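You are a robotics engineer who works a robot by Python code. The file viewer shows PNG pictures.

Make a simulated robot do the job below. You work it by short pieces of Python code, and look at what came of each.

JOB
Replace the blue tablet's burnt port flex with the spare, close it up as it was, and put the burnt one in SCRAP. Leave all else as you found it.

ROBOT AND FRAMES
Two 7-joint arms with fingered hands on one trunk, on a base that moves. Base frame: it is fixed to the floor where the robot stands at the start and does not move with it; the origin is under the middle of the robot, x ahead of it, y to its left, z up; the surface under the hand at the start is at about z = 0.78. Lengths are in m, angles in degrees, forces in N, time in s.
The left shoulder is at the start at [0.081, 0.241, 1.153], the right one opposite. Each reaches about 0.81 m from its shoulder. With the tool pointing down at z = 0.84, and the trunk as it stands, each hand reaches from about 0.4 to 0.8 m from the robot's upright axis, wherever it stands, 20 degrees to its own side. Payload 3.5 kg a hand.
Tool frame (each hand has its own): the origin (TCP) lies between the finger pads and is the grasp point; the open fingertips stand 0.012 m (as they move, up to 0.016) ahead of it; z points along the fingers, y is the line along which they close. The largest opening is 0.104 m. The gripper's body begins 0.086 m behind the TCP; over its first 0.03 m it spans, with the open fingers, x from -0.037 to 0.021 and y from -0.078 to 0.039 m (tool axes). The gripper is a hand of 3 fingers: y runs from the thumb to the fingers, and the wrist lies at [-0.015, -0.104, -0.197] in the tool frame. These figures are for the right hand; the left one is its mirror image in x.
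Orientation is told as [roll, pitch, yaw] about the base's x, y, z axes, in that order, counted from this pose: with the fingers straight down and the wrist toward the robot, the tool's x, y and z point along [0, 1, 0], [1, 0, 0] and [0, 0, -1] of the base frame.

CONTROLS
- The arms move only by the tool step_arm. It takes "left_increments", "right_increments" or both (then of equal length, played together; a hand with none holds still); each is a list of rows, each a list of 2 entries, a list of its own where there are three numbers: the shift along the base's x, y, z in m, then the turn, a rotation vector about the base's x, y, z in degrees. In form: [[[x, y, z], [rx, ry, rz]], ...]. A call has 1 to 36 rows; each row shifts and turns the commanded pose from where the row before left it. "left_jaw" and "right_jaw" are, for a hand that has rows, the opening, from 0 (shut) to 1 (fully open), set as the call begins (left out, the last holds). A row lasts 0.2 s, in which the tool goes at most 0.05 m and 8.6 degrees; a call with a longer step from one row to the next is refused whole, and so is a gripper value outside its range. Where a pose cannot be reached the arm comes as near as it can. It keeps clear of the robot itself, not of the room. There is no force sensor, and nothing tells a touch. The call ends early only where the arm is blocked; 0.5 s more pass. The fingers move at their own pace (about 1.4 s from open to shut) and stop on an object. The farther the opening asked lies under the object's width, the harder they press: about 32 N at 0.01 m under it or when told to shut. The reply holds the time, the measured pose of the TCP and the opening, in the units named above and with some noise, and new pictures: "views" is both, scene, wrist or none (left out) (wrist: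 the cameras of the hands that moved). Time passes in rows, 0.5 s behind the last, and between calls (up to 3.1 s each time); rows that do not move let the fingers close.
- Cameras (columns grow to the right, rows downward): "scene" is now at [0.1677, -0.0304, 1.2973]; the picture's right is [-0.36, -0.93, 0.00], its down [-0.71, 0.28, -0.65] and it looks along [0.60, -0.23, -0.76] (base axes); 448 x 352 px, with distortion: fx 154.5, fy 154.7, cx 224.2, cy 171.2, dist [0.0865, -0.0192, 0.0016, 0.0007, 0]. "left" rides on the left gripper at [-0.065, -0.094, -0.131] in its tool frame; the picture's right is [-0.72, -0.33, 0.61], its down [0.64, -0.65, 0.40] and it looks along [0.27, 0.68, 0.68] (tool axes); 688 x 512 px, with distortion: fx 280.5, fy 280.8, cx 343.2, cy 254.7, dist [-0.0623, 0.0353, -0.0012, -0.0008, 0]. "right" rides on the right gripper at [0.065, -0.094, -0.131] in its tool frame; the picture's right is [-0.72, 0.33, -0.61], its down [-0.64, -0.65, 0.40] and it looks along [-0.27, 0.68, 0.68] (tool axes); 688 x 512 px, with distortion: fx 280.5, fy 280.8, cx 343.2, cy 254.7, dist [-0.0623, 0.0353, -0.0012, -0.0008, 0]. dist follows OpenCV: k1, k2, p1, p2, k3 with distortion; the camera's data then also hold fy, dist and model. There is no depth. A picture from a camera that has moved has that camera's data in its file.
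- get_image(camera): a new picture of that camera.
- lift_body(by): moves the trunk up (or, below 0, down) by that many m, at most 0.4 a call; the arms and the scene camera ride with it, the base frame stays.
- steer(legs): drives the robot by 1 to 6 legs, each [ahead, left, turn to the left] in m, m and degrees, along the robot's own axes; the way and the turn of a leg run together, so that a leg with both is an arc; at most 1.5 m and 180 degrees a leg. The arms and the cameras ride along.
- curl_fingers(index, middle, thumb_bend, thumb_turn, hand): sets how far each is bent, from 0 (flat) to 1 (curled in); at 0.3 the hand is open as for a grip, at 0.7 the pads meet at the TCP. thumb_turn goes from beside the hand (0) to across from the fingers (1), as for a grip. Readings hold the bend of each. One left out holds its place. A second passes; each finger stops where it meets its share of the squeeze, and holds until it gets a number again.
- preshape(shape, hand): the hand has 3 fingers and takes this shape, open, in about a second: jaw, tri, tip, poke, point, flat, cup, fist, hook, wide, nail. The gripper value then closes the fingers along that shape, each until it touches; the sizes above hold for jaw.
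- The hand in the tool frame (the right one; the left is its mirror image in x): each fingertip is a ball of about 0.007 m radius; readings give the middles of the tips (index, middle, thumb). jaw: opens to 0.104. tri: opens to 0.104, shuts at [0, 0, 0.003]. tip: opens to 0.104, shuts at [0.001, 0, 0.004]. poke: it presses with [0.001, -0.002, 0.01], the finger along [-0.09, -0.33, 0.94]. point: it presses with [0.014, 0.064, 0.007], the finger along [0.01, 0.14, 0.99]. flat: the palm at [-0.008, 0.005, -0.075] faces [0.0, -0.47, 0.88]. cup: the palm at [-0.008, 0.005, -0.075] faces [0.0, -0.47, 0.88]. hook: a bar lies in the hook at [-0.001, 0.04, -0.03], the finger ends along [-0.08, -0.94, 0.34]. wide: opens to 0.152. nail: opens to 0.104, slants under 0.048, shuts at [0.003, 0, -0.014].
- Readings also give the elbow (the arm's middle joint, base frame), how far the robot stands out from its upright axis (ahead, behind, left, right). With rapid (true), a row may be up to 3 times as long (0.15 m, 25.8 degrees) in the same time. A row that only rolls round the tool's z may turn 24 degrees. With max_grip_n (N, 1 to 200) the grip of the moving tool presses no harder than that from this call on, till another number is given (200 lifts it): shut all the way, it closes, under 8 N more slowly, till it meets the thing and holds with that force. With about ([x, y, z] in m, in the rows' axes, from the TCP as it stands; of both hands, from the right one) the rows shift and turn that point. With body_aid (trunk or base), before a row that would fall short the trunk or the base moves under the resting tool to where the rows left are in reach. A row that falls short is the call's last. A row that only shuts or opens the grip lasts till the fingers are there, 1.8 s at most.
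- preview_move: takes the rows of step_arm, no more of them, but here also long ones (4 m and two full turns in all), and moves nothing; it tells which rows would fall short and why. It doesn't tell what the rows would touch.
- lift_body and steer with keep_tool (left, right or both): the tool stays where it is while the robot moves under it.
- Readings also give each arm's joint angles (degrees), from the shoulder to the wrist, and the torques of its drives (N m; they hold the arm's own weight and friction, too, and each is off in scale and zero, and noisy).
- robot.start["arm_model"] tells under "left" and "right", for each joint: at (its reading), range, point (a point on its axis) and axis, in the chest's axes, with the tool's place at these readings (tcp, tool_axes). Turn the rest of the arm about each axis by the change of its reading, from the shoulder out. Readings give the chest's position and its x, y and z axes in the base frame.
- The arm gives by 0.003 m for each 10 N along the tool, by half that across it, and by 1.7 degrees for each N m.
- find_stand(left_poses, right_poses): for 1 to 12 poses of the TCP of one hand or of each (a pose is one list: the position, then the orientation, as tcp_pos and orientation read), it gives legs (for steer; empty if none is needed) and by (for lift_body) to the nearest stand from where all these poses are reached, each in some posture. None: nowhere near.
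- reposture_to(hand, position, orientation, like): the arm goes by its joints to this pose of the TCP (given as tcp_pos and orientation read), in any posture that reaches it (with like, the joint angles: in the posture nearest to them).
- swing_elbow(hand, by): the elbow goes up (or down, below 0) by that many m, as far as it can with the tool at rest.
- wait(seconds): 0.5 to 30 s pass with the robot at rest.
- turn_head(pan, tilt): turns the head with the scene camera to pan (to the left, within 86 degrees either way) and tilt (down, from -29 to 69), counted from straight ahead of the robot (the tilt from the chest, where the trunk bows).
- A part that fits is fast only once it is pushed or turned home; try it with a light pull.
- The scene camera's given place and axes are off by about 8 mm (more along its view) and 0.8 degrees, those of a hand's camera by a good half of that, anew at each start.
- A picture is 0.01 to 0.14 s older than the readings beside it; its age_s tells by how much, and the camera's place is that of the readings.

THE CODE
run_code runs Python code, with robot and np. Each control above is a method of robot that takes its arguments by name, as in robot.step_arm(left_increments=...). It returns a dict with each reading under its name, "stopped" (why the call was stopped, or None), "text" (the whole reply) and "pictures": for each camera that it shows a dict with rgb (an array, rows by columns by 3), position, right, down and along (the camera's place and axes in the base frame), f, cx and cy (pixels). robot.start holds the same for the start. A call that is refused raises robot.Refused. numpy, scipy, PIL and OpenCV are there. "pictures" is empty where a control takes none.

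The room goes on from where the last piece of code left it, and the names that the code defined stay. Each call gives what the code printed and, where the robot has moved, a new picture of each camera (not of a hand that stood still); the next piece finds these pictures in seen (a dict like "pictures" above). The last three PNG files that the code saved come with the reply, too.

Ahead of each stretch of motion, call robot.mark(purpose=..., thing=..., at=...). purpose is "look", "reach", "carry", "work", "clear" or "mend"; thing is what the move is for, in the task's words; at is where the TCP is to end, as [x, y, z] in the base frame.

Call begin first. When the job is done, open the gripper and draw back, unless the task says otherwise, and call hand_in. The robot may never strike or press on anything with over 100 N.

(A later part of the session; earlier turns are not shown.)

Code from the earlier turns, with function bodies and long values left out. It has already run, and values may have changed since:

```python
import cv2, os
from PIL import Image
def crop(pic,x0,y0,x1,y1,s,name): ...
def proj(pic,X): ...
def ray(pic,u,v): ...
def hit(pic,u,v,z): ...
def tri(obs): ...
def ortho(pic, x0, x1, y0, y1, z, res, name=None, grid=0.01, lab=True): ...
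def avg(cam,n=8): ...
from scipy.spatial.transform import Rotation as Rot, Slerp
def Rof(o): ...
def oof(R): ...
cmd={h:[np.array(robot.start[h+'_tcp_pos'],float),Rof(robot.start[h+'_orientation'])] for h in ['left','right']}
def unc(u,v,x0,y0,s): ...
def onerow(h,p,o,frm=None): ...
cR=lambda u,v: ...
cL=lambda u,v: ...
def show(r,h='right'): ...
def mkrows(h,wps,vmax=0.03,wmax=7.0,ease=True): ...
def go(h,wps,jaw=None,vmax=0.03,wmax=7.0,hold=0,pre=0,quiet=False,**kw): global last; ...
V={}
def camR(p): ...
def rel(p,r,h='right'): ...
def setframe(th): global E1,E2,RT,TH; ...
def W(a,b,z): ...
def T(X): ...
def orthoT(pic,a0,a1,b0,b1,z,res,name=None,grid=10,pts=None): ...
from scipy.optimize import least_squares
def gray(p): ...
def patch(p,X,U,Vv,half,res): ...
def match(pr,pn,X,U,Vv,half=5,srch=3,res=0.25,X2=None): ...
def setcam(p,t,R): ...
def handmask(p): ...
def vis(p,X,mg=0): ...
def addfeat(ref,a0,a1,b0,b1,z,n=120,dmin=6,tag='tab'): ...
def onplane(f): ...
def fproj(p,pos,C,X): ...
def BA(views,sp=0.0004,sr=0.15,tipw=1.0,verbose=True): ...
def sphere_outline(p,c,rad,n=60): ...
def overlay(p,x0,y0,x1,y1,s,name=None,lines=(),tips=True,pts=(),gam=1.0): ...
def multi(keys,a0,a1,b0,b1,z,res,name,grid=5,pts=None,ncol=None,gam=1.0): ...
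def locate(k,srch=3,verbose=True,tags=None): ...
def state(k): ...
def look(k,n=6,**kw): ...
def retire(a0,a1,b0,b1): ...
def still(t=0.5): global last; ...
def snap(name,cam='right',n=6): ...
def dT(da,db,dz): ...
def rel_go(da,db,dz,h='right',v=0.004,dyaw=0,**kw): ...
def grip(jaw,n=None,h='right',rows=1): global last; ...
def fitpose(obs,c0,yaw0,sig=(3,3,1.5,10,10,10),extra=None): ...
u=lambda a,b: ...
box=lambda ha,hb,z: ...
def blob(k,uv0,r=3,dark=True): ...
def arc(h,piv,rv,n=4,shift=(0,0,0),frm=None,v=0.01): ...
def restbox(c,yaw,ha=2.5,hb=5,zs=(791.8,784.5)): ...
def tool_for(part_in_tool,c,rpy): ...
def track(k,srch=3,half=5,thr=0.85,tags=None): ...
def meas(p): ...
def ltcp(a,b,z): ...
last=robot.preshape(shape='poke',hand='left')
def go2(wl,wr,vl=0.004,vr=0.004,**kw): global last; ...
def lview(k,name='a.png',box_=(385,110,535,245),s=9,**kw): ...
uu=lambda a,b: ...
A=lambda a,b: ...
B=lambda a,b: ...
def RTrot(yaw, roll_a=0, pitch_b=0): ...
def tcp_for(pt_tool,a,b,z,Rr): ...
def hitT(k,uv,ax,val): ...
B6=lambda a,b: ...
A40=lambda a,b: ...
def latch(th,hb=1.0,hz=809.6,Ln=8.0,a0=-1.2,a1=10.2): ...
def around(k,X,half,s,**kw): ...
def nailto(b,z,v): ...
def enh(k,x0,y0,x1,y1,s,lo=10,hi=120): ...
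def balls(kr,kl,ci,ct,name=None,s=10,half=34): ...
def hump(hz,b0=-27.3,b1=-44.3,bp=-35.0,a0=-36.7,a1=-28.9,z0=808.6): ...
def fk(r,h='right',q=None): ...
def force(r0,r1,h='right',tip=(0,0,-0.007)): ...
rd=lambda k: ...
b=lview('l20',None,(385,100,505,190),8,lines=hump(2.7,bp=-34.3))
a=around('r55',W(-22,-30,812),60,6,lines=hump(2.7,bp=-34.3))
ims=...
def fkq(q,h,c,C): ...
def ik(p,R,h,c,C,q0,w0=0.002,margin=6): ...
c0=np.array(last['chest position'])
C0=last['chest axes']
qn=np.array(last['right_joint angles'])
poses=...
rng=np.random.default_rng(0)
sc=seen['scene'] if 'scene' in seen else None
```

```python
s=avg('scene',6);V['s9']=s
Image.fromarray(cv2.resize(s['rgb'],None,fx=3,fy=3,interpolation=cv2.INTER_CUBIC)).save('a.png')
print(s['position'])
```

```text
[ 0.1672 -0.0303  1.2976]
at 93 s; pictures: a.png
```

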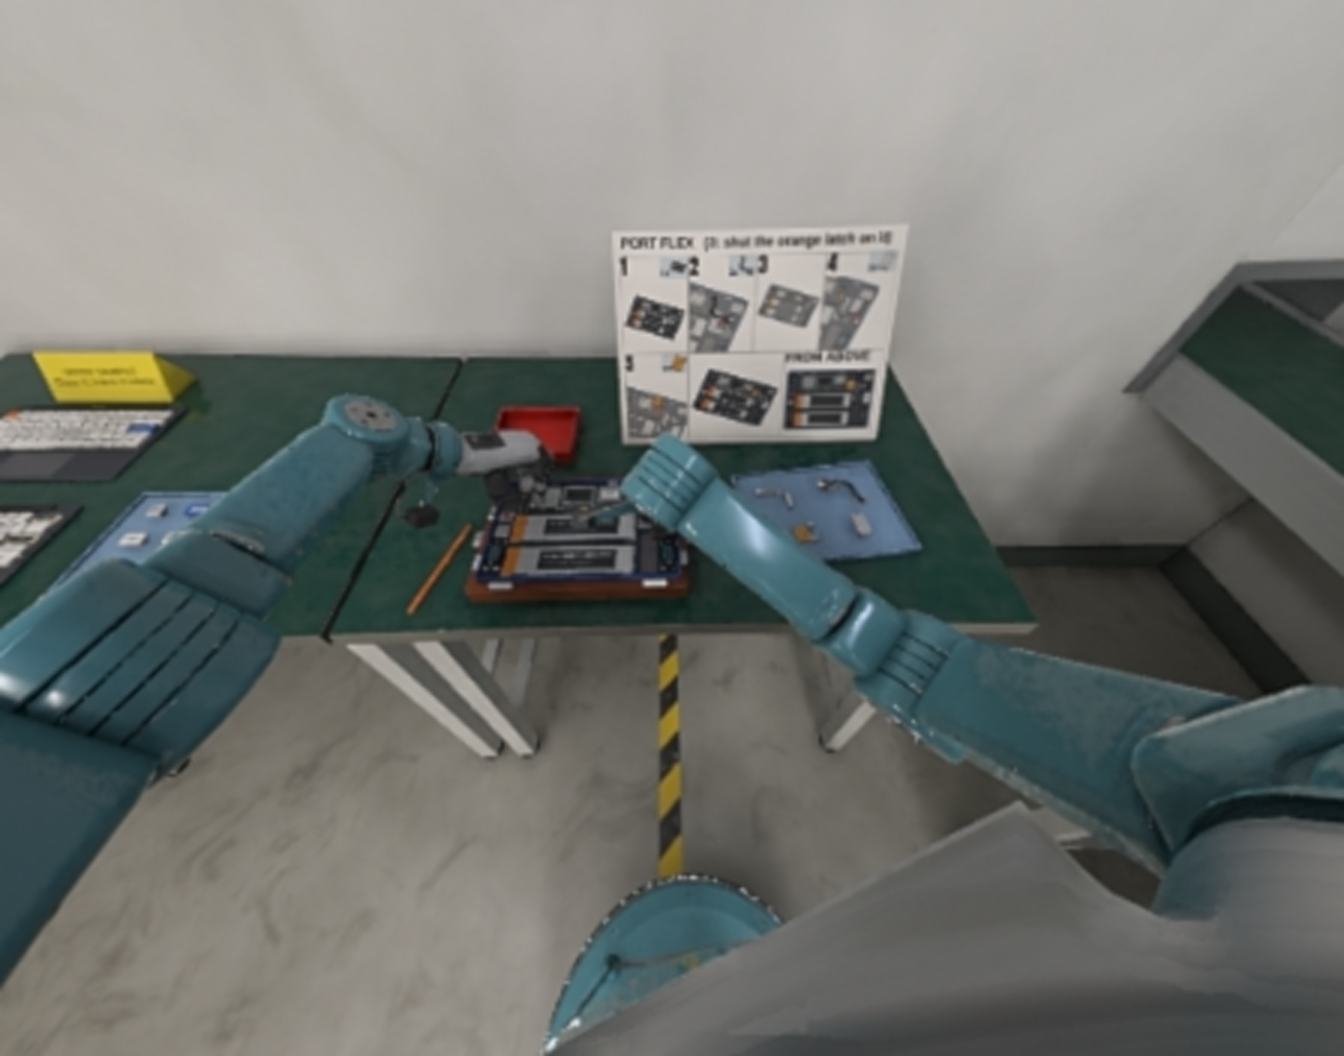

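```python
s=V['s9']
print('edge',[hit(s,u,v,0.78).round(3) for u,v in [(110,211),(222,208),(343,208)]])
print('legs',[hit(s,u,v,0.0).round(3) for u,v in [(163,251),(176,250),(277,250)]])
print('base front',[hit(s,228,292,z).round(3) for z in (0.1,0.2,0.3)])
print('card',[hit(s,u,v,0.78).round(3) for u,v in [(208,148),(292,147)]])
def family(p,R,h,c,C,n=40,margin=1):
    rg=np.array(robot.start['arm_model'][h]['range']);out=[]
    for i in range(n):
        q0=rg[:,0]+rng.random(7)*(rg[:,1]-rg[:,0])
        q0[0]=rng.uniform(0,120);q0[1]=rng.uniform(-20,90);q0[3]=70
        q,e,P=ik(p,R,h,c,C,q0,margin=margin)
        if e<0.5: out.append((q,P[3],min((q-rg[:,0]).min(),(rg[:,1]-q).min())))
    return out
for dx in (0.10,):
    for n,(p,R) in {'spare167':poses['spare167'],'seat160':(W(-32.5,-36.3,803),Rof([0,-2,160]))}.items():
        print(dx,n)
        for q,el,m in sorted(family(p,R,'right',c0+[dx,0,0],C0),key=lambda x:x[0][2]): print('   ',q.round(0),el.round(2),round(m))
```

```text
edge [array([0.552, 0.248, 0.78 ]), array([ 0.416, -0.118,  0.78 ]), array([ 0.268, -0.518,  0.78 ])]
legs [array([0.63 , 0.283, 0.   ]), array([0.6  , 0.192, 0.   ]), array([ 0.326, -0.518,  0.   ])]
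base front [array([ 0.229, -0.078,  0.1  ]), array([ 0.224, -0.074,  0.2  ]), array([ 0.219, -0.07 ,  0.3  ])]
card [array([ 0.749, -0.168,  0.78 ]), array([ 0.602, -0.56 ,  0.78 ])]
0.1 spare167
    [ 104.   40. -146.   57.  -43.   88.   10.] [ 0.42 -0.42  1.15] 1
    [  94.   47. -119.   57.  -62.   97.   17.] [ 0.4  -0.44  1.11] 18
    [  93.   47. -119.   57.  -62.   97.   17.] [ 0.4  -0.45  1.11] 18
    [  88.   49. -108.   57.  -68.  100.   18.] [ 0.39 -0.45  1.1 ] 15
    [  88.   49. -107.   57.  111. -101. -162.] [ 0.39 -0.45  1.1 ] 10
    [  85.   49. -101.   57.  -73.  103.   19.] [ 0.39 -0.45  1.09] 12
    [  84.   49. -100.   57.  107. -103. -161.] [ 0.39 -0.45  1.09] 11
    [ 81.  50. -92.  57. -78. 106.  20.] [ 0.39 -0.45  1.08] 9
    [ 71.  49. -73.  57. -89. 112.  21.] [ 0.38 -0.45  1.06] 3
    [ 69.  48. -69.  57. -92. 114.  21.] [ 0.38 -0.45  1.05] 1
    [ 69.  48. -69.  57. -92. 114.  21.] [ 0.38 -0.45  1.05] 1
    [ 69.  48. -69.  57. -92. 114.  21.] [ 0.38 -0.45  1.05] 1
    [ 69.  48. -69.  57. -92. 114.  21.] [ 0.38 -0.45  1.05] 1
    [  69.   48.  -69.   57.   88. -114. -159.] [ 0.38 -0.45  1.05] 1
    [  69.   48.  -69.   57.   88. -114. -159.] [ 0.38 -0.45  1.05] 1
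    [  69.   48.  -69.   57.   88. -114. -159.] [ 0.38 -0.45  1.05] 1
    [  69.   48.  -69.   57.   88. -114. -159.] [ 0.38 -0.45  1.05] 1
    [  73.   -4.   78.   57.  -88. -114.  138.] [ 0.45 -0.25  1.02] 1
    [  73.   -4.   78.   57.  -88. -114.  138.] [ 0.45 -0.25  1.02] 1
    [  73.   -4.   78.   57.  -88. -114.  138.] [ 0.45 -0.25  1.02] 1
    [ 73.  -4.  78.  57.  92. 114. -42.] [ 0.45 -0.25  1.02] 1
    [ 76.  -5.  84.  57.  86. 111. -42.] [ 0.46 -0.25  1.04] 4
    [  79.   -5.   89.   57.  -98. -108.  138.] [ 0.46 -0.24  1.05] 7
    [ 88.  -4. 107.  57.  66.  99. -39.] [ 0.47 -0.25  1.08] 16
    [  92.   -2.  116.   57. -123.  -94.  143.] [ 0.48 -0.26  1.1 ] 21
    [ 95.  -0. 122.  57.  51.  92. -35.] [ 0.48 -0.26  1.11] 23
    [ 100.    4.  136.   57. -143.  -86.  151.] [ 0.48 -0.28  1.14] 11
0.1 seat160
    [  97.   23. -119.   70.  -46.   82.   53.] [ 0.47 -0.34  1.13] 28
    [  92.   25. -108.   70.  -54.   86.   57.] [ 0.46 -0.35  1.1 ] 29
    [  91.   25. -108.   70.  -55.   87.   57.] [ 0.46 -0.35  1.1 ] 28
    [  91.   26. -107.   70.  -55.   87.   58.] [ 0.46 -0.35  1.1 ] 28
    [  90.   26. -105.   70.  -57.   88.   58.] [ 0.46 -0.35  1.1 ] 27
    [  85.   27.  -96.   70.  116.  -92. -119.] [ 0.45 -0.35  1.08] 23
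    [ 83.  27. -92.  70. -66.  94.  61.] [ 0.45 -0.35  1.07] 21
    [ 80.  27. -87.  70. -70.  97.  63.] [ 0.45 -0.35  1.06] 18
    [ 77.  27. -82.  70. -73.  99.  63.] [ 0.44 -0.35  1.05] 16
    [ 76.  26. -80.  70. -75. 100.  64.] [ 0.44 -0.35  1.05] 15
    [  73.   26.  -75.   70.  101. -103. -116.] [ 0.44 -0.35  1.03] 12
    [  70.   25.  -68.   70.   96. -107. -115.] [ 0.43 -0.34  1.02] 8
    [  68.   24.  -65.   70.   94. -108. -115.] [ 0.43 -0.34  1.01] 7
    [  64.   22.  -56.   70.   87. -113. -115.] [ 0.42 -0.33  1.  ] 2
    [ 63.  21. -55.  70. -93. 114.  65.] [ 0.42 -0.33  0.99] 1
    [  63.   21.  -55.   70.   86. -114. -115.] [ 0.42 -0.33  0.99] 1
    [  63.   21.  -55.   70.   86. -114. -115.] [ 0.42 -0.33  0.99] 1
    [  63.   21.  -55.   70.   86. -114. -115.] [ 0.42 -0.33  0.99] 1
    [  63.   21.  -55.   70.   86. -114. -115.] [ 0.42 -0.33  0.99] 1
    [  63.   21.  -55.   70.   86. -114. -115.] [ 0.42 -0.33  0.99] 1
at 93 s; pictures: none, as the robot has not moved
```

```python
robot.mark(purpose="carry", thing="burnt port flex", at=list(W(-32.5,-38,855)))
R_=cmd['right'][1]
go2([(cmd['left'][0]+[0,0,0.006],cmd['left'][1],0.003),(cmd['left'][0]+[0,0,0.028],cmd['left'][1],0.008)],
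    [(W(-32.5,-36.5,810),R_,0.0025),(W(-32.5,-38,818),R_,0.004),(W(-32.5,-38,855),R_,0.013)])
look('r56',srch=5)
a=around('r56',W(-22,-30,858),70,6)
Image.fromarray(a).save('a.png')
snap('l21','left');locate('l21',srch=6)
```

```text
t 95.0 stop None | pos [0.6525, -0.0213, 0.8474] ori [-0.2, -14.9, -74.6] w 0.0001 tips [[-0.0021, 0.0003, 0.0031], [0.0084, -0.0039, -0.0471], [-0.0057, -0.0033, -0.0407]] bend [0.71, 0.93, 1.0, 1.0]
   q [78.4, 2.0, -63.3, 30.8, 104.3, -54.9, -66.9] tq [15.26, -1.26, 3.34, 1.71, 0.72, 0.23, 0.03] chest [0.0612, -0.0002, 1.1562]
t 95.0 stop None | pos [0.5509, -0.161, 0.8555] ori [-0.1, -1.8, -20.1] w 0.0035 tips [[0.0042, 0.0085, -0.0127], [-0.0082, -0.0015, -0.0586], [0.0027, -0.0115, -0.0154]] bend [0.75, 1.0, 0.5, 1.0]
   q [40.7, 12.3, -32.1, 107.5, -3.5, -102.5, 48.3] tq [10.85, -0.35, 2.44, 3.8, -0.36, 0.31, 0.04] chest [0.0612, -0.0002, 1.1562]
r56 n 152 med 0.1 vis-meas [ 0.35  0.96 -0.59 -0.01  0.01  0.1 ]
  tcpT [-31.26 -38.22 854.91] ori [ -0.11  -1.79 -20.  ] cmdT [-32.5 -38.  855. ] index [-23.2 -34.  867.9] thumb [-43.2 -35.5 869.9] mid [-33.2 -34.7 868.9]
l21 n 153 med 0.11 vis-meas [-0.71 -0.57 -1.16 -0.1  -0.    0.01]
  tcpT [ 15.37 126.28 846.24] ori [ -0.22 -14.99 -74.59] cmdT [ 15.44 126.11 846.18] index [ 14.3 124.2 843.3] thumb [  2.9 134.3 884.7] mid [  8.6 129.2 864. ]
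at 95 s; pictures: scene, right, left, a.png
```

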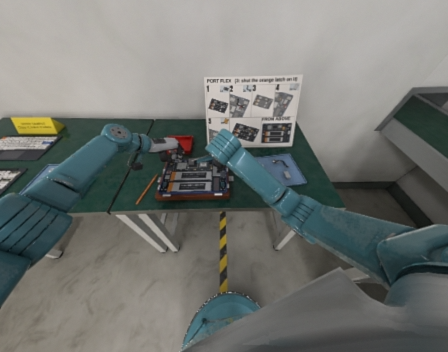

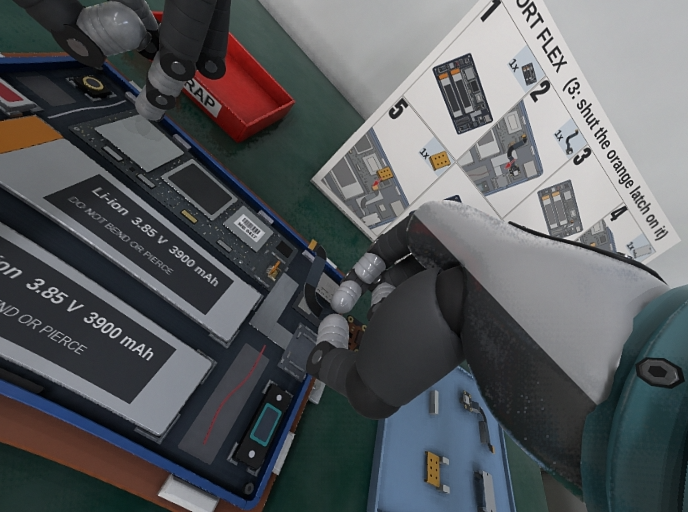

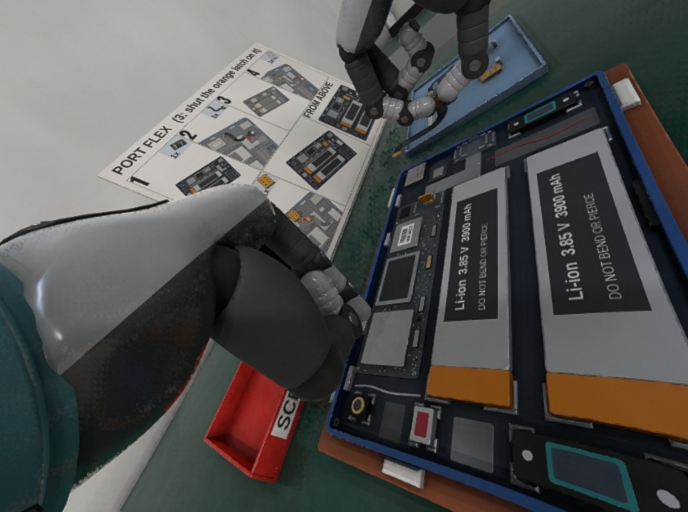

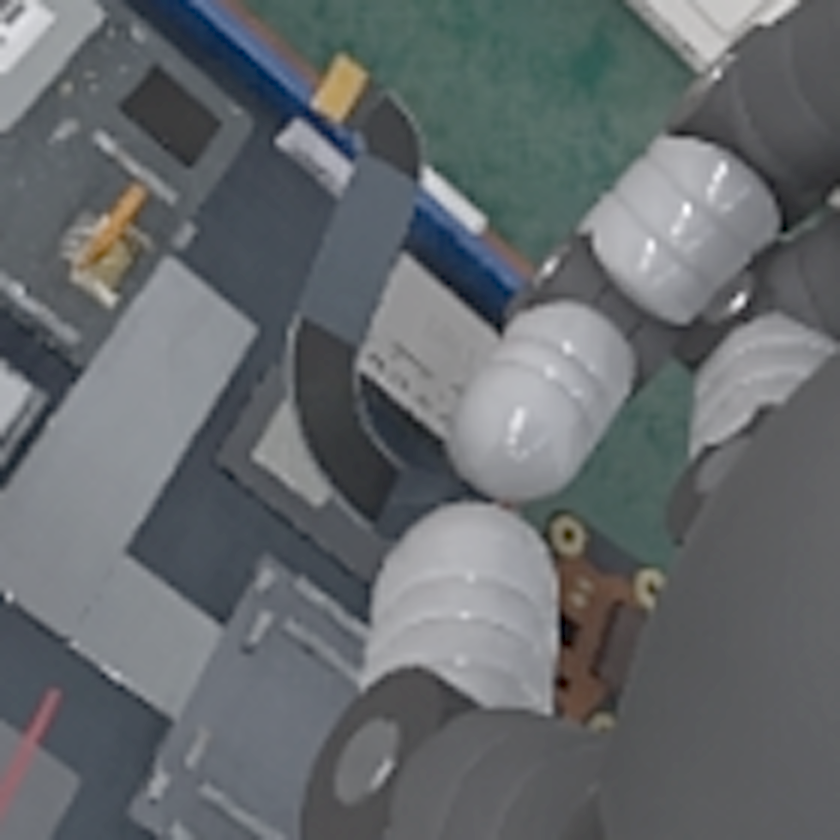

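```python
print('card BL',T(hit(V['r56'],311,181,0.78)).round(0))
try:
    X=tri([(V['r56'],682,240),(V['l21'],258,43)]);print(X)
except Exception as e: print(e)
lines=[[W(117,100,805),W(230,100,805),W(230,230,805),W(117,230,805),W(117,100,805)]]
a=overlay(V['r56'],130,0,330,170,4,None,lines=lines,tips=False,gam=0.7)
b=overlay(V['l21'],170,330,370,500,4,None,lines=lines,tips=False,gam=0.7)
Image.fromarray(np.hstack([a,b])).save('a.png')
```

```text
card BL [163.  22. 780.]
(array([ 0.747301  , -0.61203604,  1.04288288]), [array([-3.1,  1.3]), array([-1.3, -1.1])])
at 95 s; pictures: a.png
```

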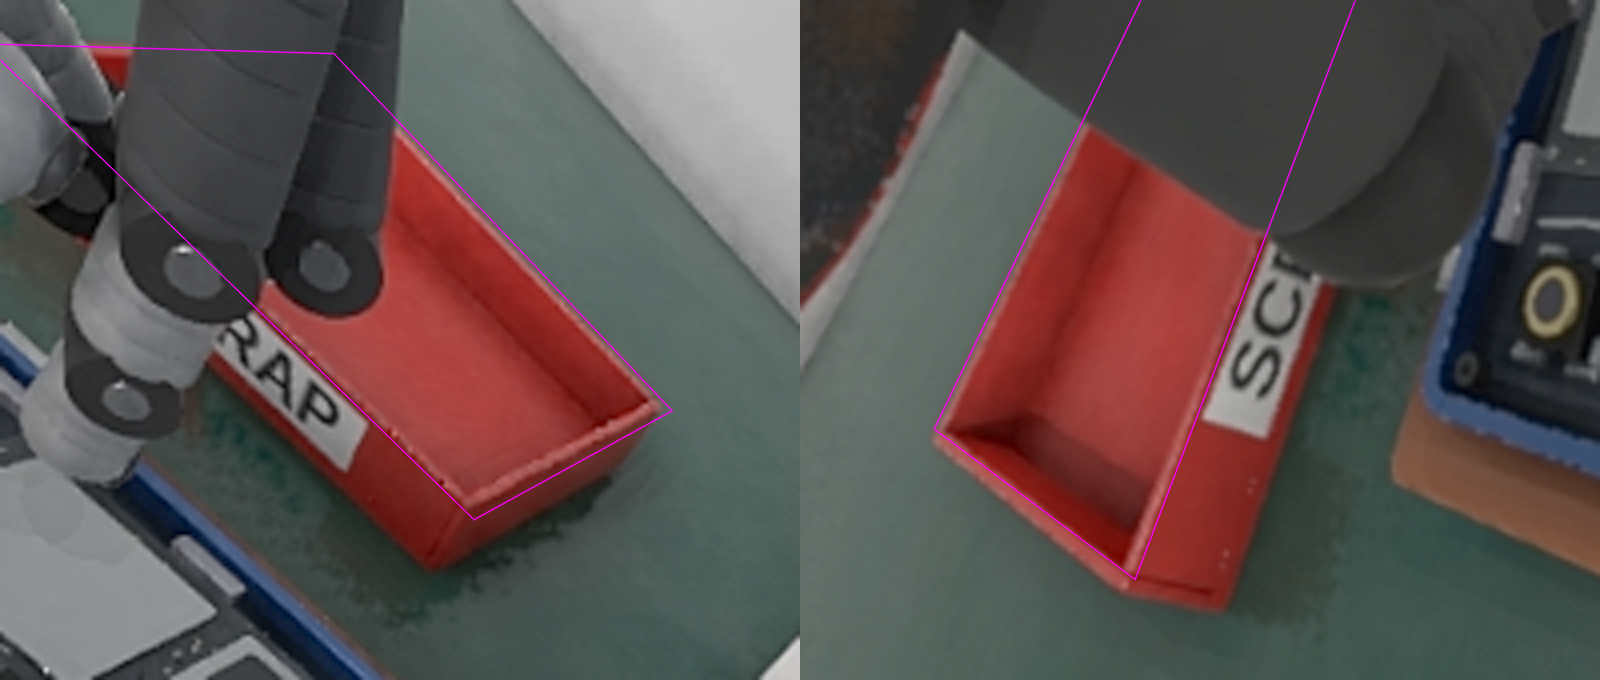

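```python
wl=[(np.array([0.60,0.02,0.875]),cmd['left'][1],0.035),(np.array([0.49,0.11,0.90]),cmd['left'][1],0.04)]
wr=[(np.array([0.62,-0.10,0.865]),Rof([0,-6,12]),0.017)]
a,_,_=mkrows('left',wl);b,_,_=mkrows('right',wr);Z=[[0,0,0],[0,0,0]];n=max(len(a),len(b))
pv=robot.preview_move(left_increments=a+[Z]*(n-len(a)),right_increments=b+[Z]*(n-len(b)));print(pv['text'],len(a),len(b))
print(ik(W(165,150,786),Rof([0,-10,25]),'right',c0+[0.1,0,0],C0,qn)[:2])
```

```text
every row is in reach
left fingertips at the last pose, as now bent (base frame): [[0.488, 0.109, 0.897], [0.494, 0.128, 0.944], [0.481, 0.122, 0.939]]
right fingertips at the last pose, as now bent (base frame): [[0.626, -0.095, 0.879], [0.614, -0.11, 0.924], [0.608, -0.101, 0.879]] 6 6
(array([ 60.14171031,   2.55333459, -39.0968183 ,  50.00456751,  28.42961879, -44.97954957,   2.86069485]), np.float64(0.001825528010203671))
at 95 s; pictures: scene
```

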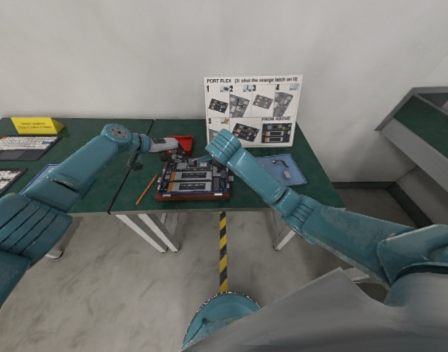

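```python
robot.mark(purpose="carry", thing="burnt port flex", at=list(W(165,150,786)))
go2(wl,wr)
pre_={h:[cmd[h][0].copy(),cmd[h][1].copy()] for h in ('left','right')};r0_=last
last=robot.steer(legs=[[0.10,0,0]]);print(last['text'])
```

```text
t 96.7 stop None | pos [0.4898, 0.1088, 0.9008] ori [0.3, -15.0, -75.0] w 0.0001 tips [[-0.0012, 0.0011, 0.0034], [0.0084, -0.0039, -0.0471], [-0.0057, -0.0033, -0.0407]] bend [0.71, 0.93, 1.0, 1.0]
   q [72.4, 52.0, -71.2, 106.5, 99.2, -45.0, -34.1] tq [10.16, 1.99, 6.33, 0.47, 0.51, 0.47, 0.02] chest [0.0612, -0.0004, 1.1561]
t 96.7 stop None | pos [0.6209, -0.0997, 0.8658] ori [-0.4, -6.0, 12.1] w 0.0035 tips [[0.0042, 0.0085, -0.0127], [-0.0082, -0.0015, -0.0586], [0.0027, -0.0115, -0.0154]] bend [0.75, 1.0, 0.5, 1.0]
   q [50.2, 12.2, -34.0, 92.0, 15.8, -79.0, 23.7] tq [11.84, 0.38, 3.19, 3.8, -0.12, 0.62, 0.04] chest [0.0612, -0.0004, 1.1561]
time: 98.1
left_tcp_pos: [0.5902, 0.1098, 0.9008]
left_orientation: [0.1, -14.9, -75.0]
left_gripper_width: 0.0001
left_shape: poke
left_bend: [0.71, 0.93, 1.0, 1.0]
left_fingertips: [[-0.0012, 0.0011, 0.0034], [0.0084, -0.0039, -0.0471], [-0.0057, -0.0033, -0.0407]]
left_joint angles: [72.5, 51.8, -71.1, 106.2, 99.4, -45.2, -34.3]
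left_joint torques: [10.24, 2.81, 6.33, 0.85, 0.48, 0.55, 0.07]
left_elbow: [0.3709, 0.4596, 1.0643]
right_tcp_pos: [0.7212, -0.1004, 0.8646]
right_orientation: [-0.3, -6.1, 12.0]
right_gripper_width: 0.0035
right_shape: nail
right_bend: [0.75, 1.0, 0.5, 1.0]
right_fingertips: [[0.0042, 0.0085, -0.0127], [-0.0082, -0.0015, -0.0586], [0.0027, -0.0115, -0.0154]]
right_joint angles: [50.1, 12.3, -34.0, 92.1, 15.8, -78.9, 23.7]
right_joint torques: [12.09, 0.26, 2.92, 4.28, -0.21, 0.56, 0.07]
right_elbow: [0.3926, -0.2898, 0.9399]
trunk travel left (down, up): [-0.25, 0.504]
robot x, y, heading: [0.1049, -0.0006, 0.1]
stands out: [0.669, 0.24, 0.532, 0.358]
chest position: [0.1628, 0.0003, 1.1566]
chest axes: [[0.9852, 0.0, -0.1715], [0.0, 1.0, 0.0], [0.1715, 0.0, 0.9852]]
head pan, tilt: [-21.2, 49.7]
at 98 s; pictures: scene, right, left
```

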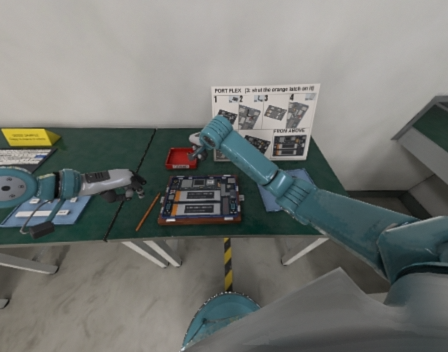

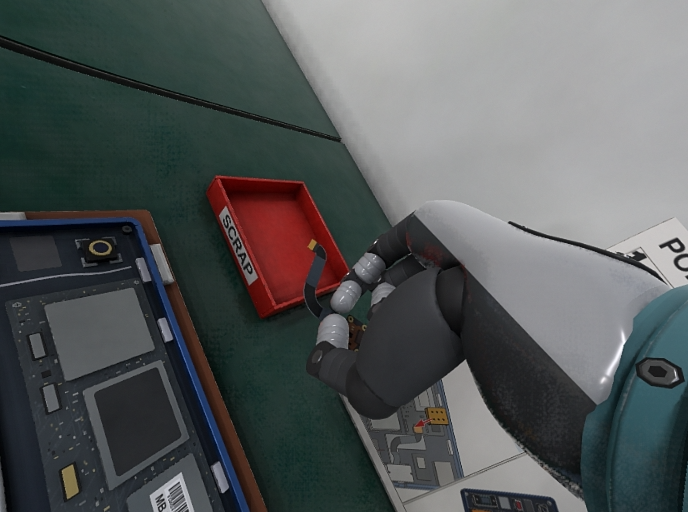

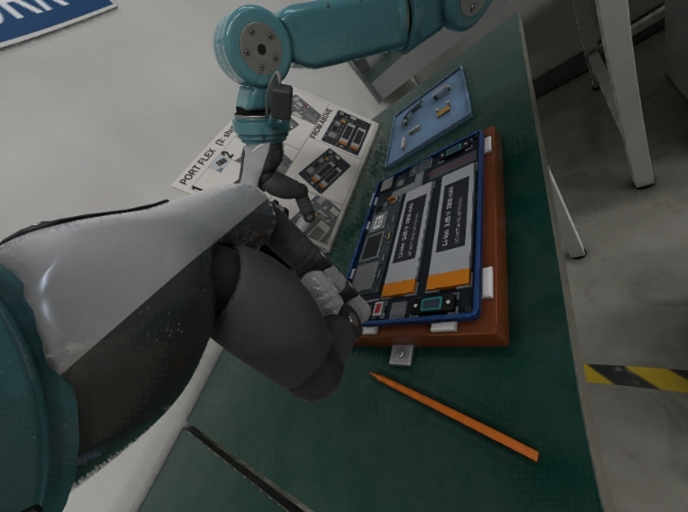

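```python
dd=np.array([0.101,0.0,0])
for h in ('left','right'): cmd[h][0]=pre_[h][0]+dd
look('r57',srch=5)
snap('l22','left');locate('l22',srch=5)
overlay(V['r57'],190,160,370,330,6,'a.png',lines=lines,tips=False,gam=0.7)
for uv in [(217,176.5),(303,181.5),(273,305),(349,277)]: print(hitT('r57',uv,2,808).round(1))
for uv in [(207,196),(260,319)]: print(hitT('r57',uv,2,780).round(1))
```

```text
r57 n 30 med 0.61 vis-meas [ 0.22  0.3   0.48 -0.06 -0.1   0.31]
  tcpT [107.91  76.32 865.08] ori [-0.37 -6.18 12.32] cmdT [107.37  76.33 865.  ] index [111.6  83.7 878.6] thumb [ 95.4  71.7 879.1] mid [103.5  77.7 878.9]
l22 n 96 med 0.18 vis-meas [ 0.52  0.81  0.15  0.03 -0.03 -0.02]
  tcpT [-86.78 229.55 900.95] ori [  0.14 -14.87 -75.03] cmdT [-86.61 229.2  900.  ] index [-86.6 227.3 897.9] thumb [-99.3 237.4 939.4] mid [-93.  232.3 918.7]
[120.3 228.4 808. ]
[225.9 229.4 808. ]
[118.6 106.6 808. ]
[220.  106.6 808. ]
[121.9 228.  780. ]
[121.2 103.7 780. ]
at 98 s; pictures: a.png
```

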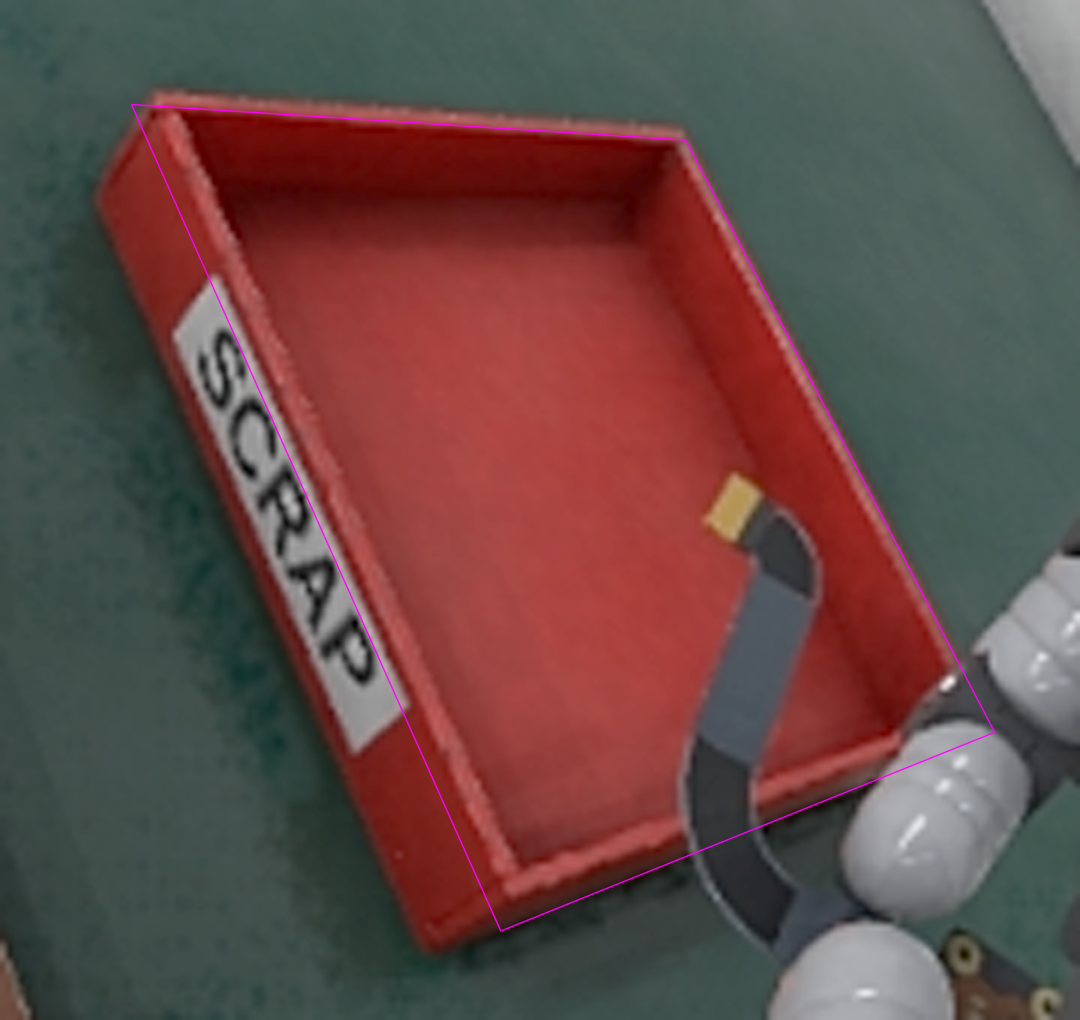

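```python
robot.mark(purpose="carry", thing="burnt port flex", at=list(W(166,155,782)))
Rb=Rof([0,-7,22])
w=[(W(155,140,838),Rof([0,-7,20]),0.03),(W(166,155,805),Rb,0.02),(W(166,155,782),Rb,0.01)]
rows,_,_=mkrows('right',w);pv=robot.preview_move(right_increments=rows);print(pv['text'])
if pv['text'].startswith('every row'):
    go('right',w)
    robot.mark(purpose="clear", thing="burnt port flex", at=list(W(166,155,830)))
    grip(0.14)
    snap('r58');setcam(V['r58'],*meas(V['r58']))
    around('r58',W(166,160,790),110,4,name='a.png')
```

```text
every row is in reach
right fingertips at the last pose, as now bent (base frame): [[0.807, -0.04, 0.796], [0.797, -0.057, 0.841], [0.79, -0.049, 0.796]]
t 100.0 stop None | pos [0.8031, -0.0482, 0.7822] ori [-0.2, -7.0, 21.9] w 0.0029 tips [[0.0037, 0.0081, -0.0144], [-0.0082, -0.0015, -0.0586], [0.0028, -0.0105, -0.0153]] bend [0.75, 1.0, 0.5, 1.0]
   q [62.4, -0.5, -38.9, 45.2, 24.8, -46.9, 6.6] tq [14.18, -0.68, 2.02, 4.74, -0.08, 0.58, 0.11] chest [0.1628, 0.0003, 1.1567]
   cmd [ 0.803  -0.0461  0.782 ] [ 0. -7. 22.] rows 7
t 101.2 stop None | pos [0.8031, -0.0482, 0.782] ori [-0.2, -7.0, 21.9] w 0.0154 tips [[0.0036, 0.0153, -0.0145], [-0.0093, -0.0038, -0.0505], [0.0028, -0.0147, -0.0149]] bend [0.73, 0.95, 0.5, 1.0]
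   q [62.4, -0.5, -38.9, 45.2, 24.8, -46.9, 6.7] tq [14.62, -1.26, 2.1, 4.49, 0.0, 0.59, 0.06] chest [0.1628, 0.0003, 1.1567]
at 101 s; pictures: scene, right, a.png
```

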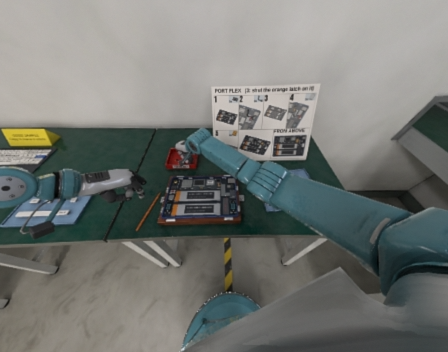

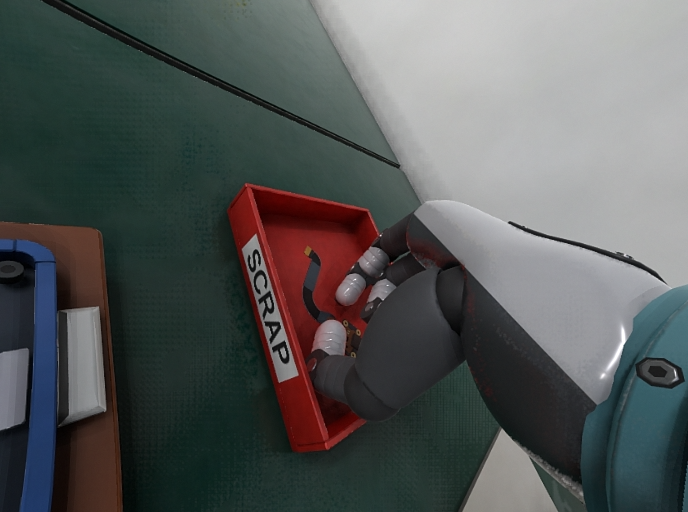

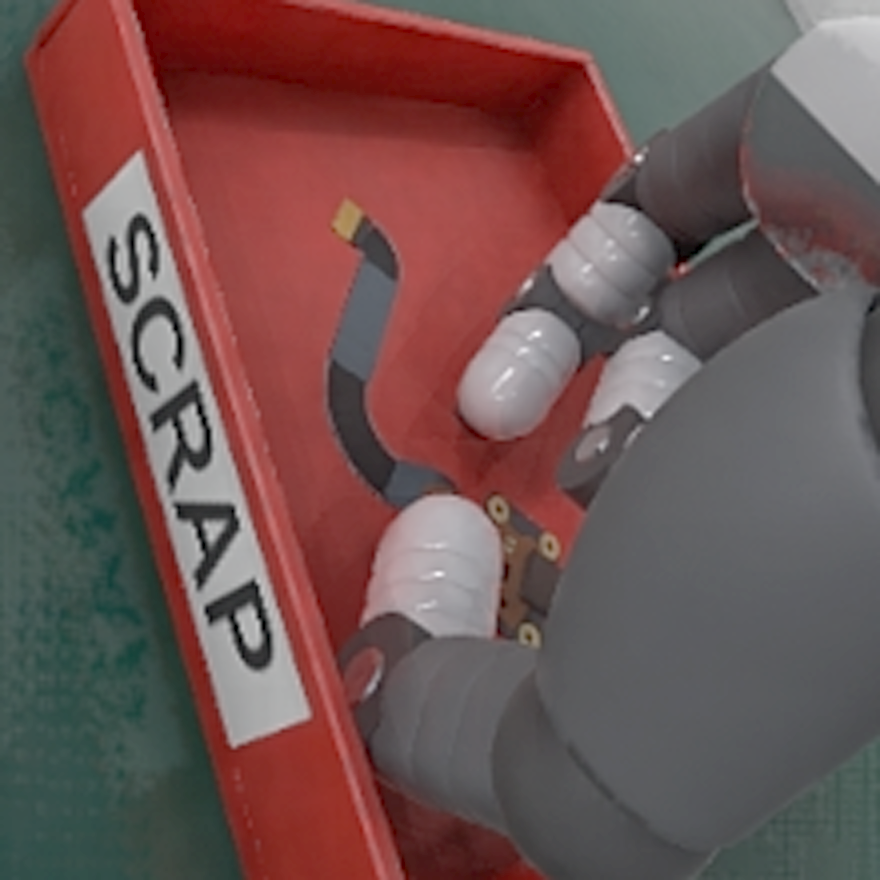

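```python
robot.mark(purpose="clear", thing="burnt port flex", at=list(W(160,150,822)))
go('right',[(W(166,155,792),Rb,0.006),(W(163,152,822),Rb,0.015)])
snap('r59');setcam(V['r59'],*meas(V['r59']))
around('r59',W(166,160,800),110,4,name='a.png')
```

```text
t 102.6 stop None | pos [0.7993, -0.0475, 0.8213] ori [-0.3, -7.1, 21.9] w 0.0153 tips [[0.0028, 0.0149, -0.013], [-0.0084, -0.0038, -0.0481], [0.0028, -0.0147, -0.0149]] bend [0.73, 0.93, 0.5, 1.0]
   q [63.3, 2.8, -40.2, 54.7, 25.8, -54.6, 10.0] tq [14.59, -1.46, 2.76, 4.08, 0.01, 0.64, 0.02] chest [0.163, 0.0004, 1.1564]
   cmd [ 0.7992 -0.0479  0.822 ] [ 0. -7. 22.] rows 4
at 103 s; pictures: scene, right, a.png
```

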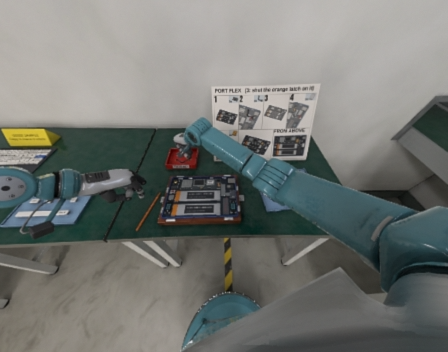

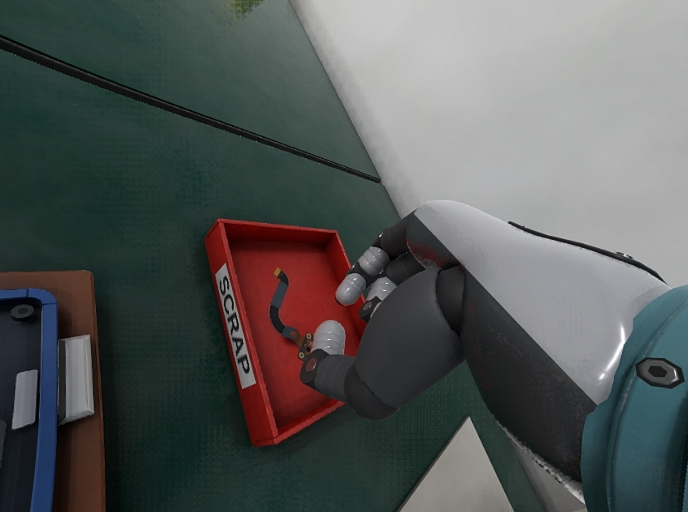

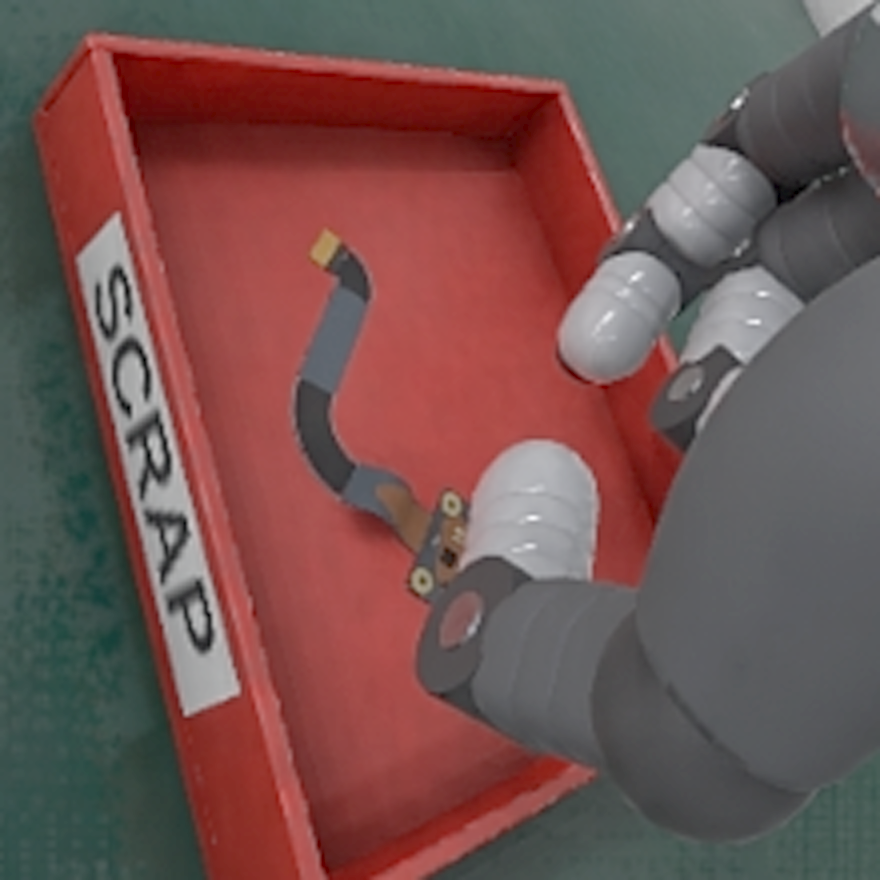

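```python
for k in ['r35','r36','r37','r38','r39']:
    if k in V and 'tcp' in V[k]: print(k,T(V[k]['tcp'][0]).round(1),oof(V[k]['tcp'][1]).round(1),proj(V[k],W(40,-305,792)).round(0))
multi(['r37','r39','r56','r55'],-10,80,-355,-260,792,0.14,'a.png',grid=10,ncol=2,gam=0.8)
```

```text
r35 [-32.1 -53.7 804.3] [  0.1   0.1 -19.9] [[515. 406.]]
r36 [-32.3 -54.2 808.3] [  0.1   0.2 -19.9] [[511. 406.]]
r37 [ -28.8 -321.1  797.1] [ -0.4   0.2 -13. ] [[350. 245.]]
r38 [ -28.6 -319.6  788.4] [ -0.4   0.2 -13. ] [[359. 242.]]
r39 [ -28.1 -319.6  787.6] [ -0.4   0.2 -13. ] [[359. 241.]]
at 103 s; pictures: a.png
```

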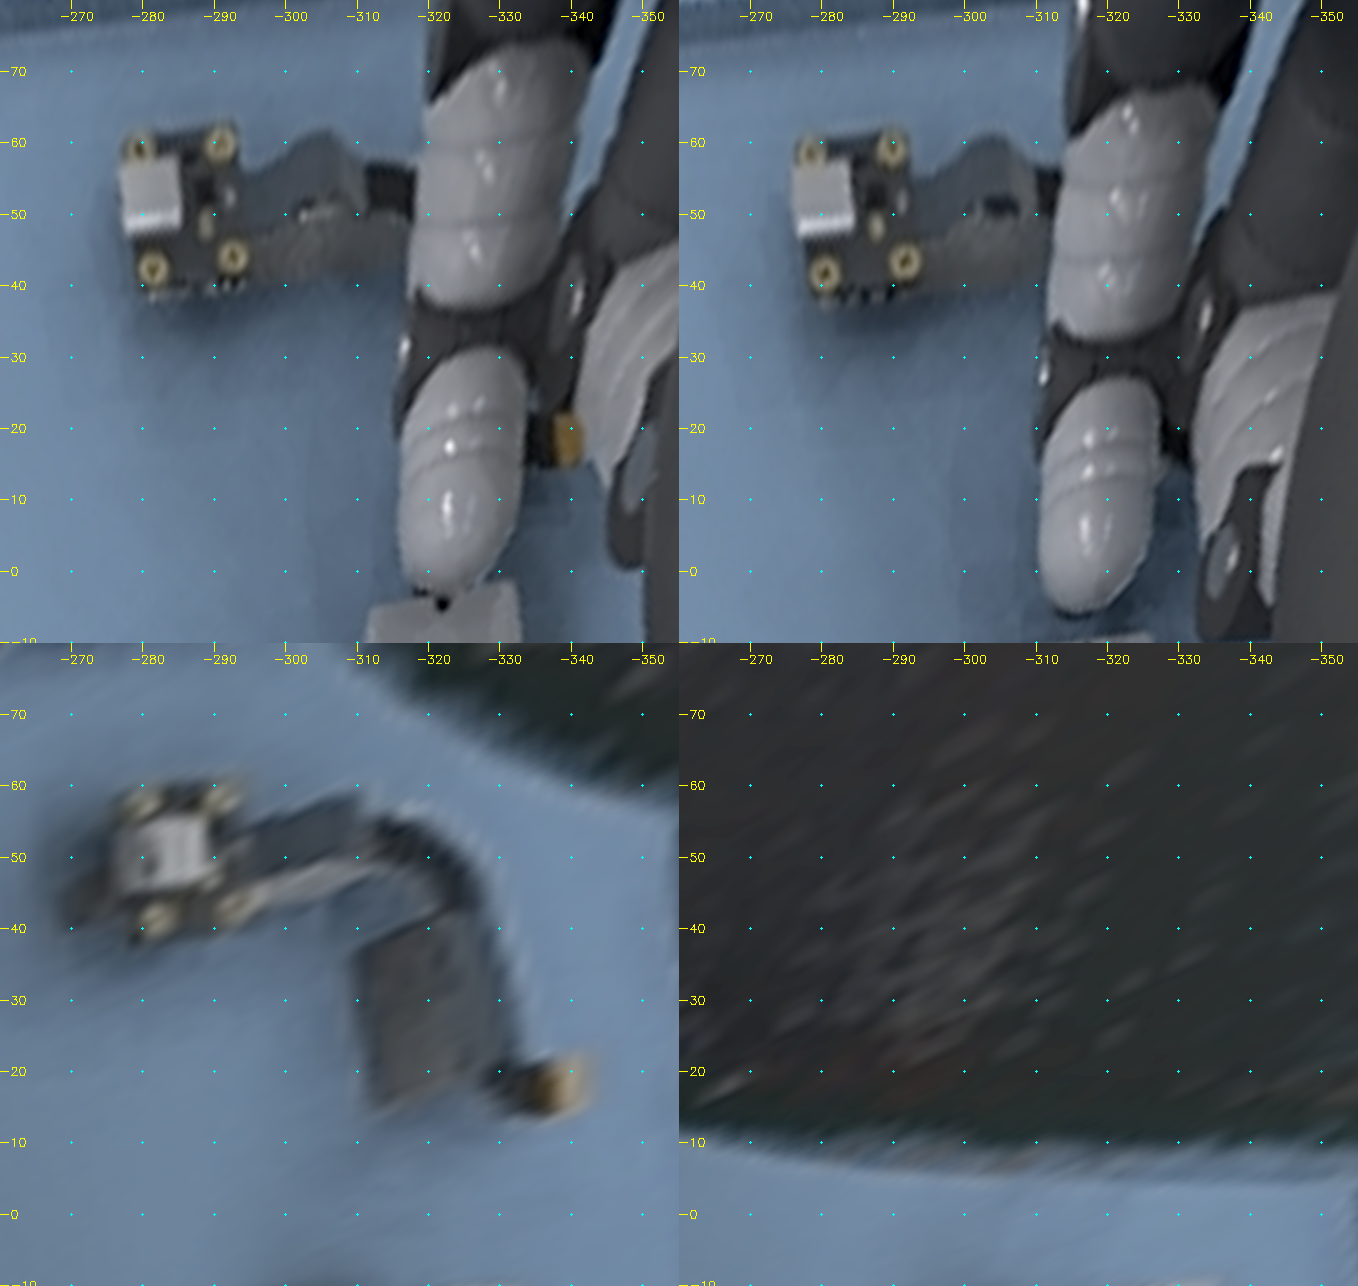

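```python
robot.mark(purpose="reach", thing="spare port flex", at=list(W(53,-306,786.5)))
Rs=Rof([0,-2,-13])
w=[(W(120,70,858),Rof([0,-6,12]),0.045),(W(62,-130,862),Rof([0,-3,-6]),0.047),(W(51,-280,835),Rs,0.04),(W(51,-306,812),Rs,0.02)]
rows,_,_=mkrows('right',w);pv=robot.preview_move(right_increments=rows);print(pv['text'],len(rows),max(np.linalg.norm(r[0]) for r in rows))
if pv['text'].startswith('every row') and max(np.linalg.norm(r[0]) for r in rows)<0.05:
    go('right',w,jaw=0.1)
    look('r60',srch=5)
    around('r60',W(45,-300,792),80,6,name='a.png')
```

```text
every row is in reach
right fingertips at the last pose, as now bent (base frame): [[0.552, -0.44, 0.826], [0.53, -0.448, 0.86], [0.523, -0.434, 0.827]] 13 0.04614825950444356
t 105.7 stop None | pos [0.5378, -0.4413, 0.8117] ori [0.1, -2.2, -12.6] w 0.0105 tips [[0.0023, 0.013, -0.0142], [-0.009, -0.0041, -0.047], [0.0021, -0.0129, -0.0147]] bend [0.74, 0.93, 0.5, 1.0]
   q [-8.7, 52.8, 13.4, 119.6, 35.5, -65.2, 31.4] tq [4.47, 9.74, 4.4, 3.05, -0.3, 0.4, 0.1] chest [0.1628, 0.0003, 1.1566]
   cmd [ 0.5373 -0.44    0.812 ] [  0.  -2. -13.] rows 13
few features 0
at 106 s; pictures: scene, right, a.png
```

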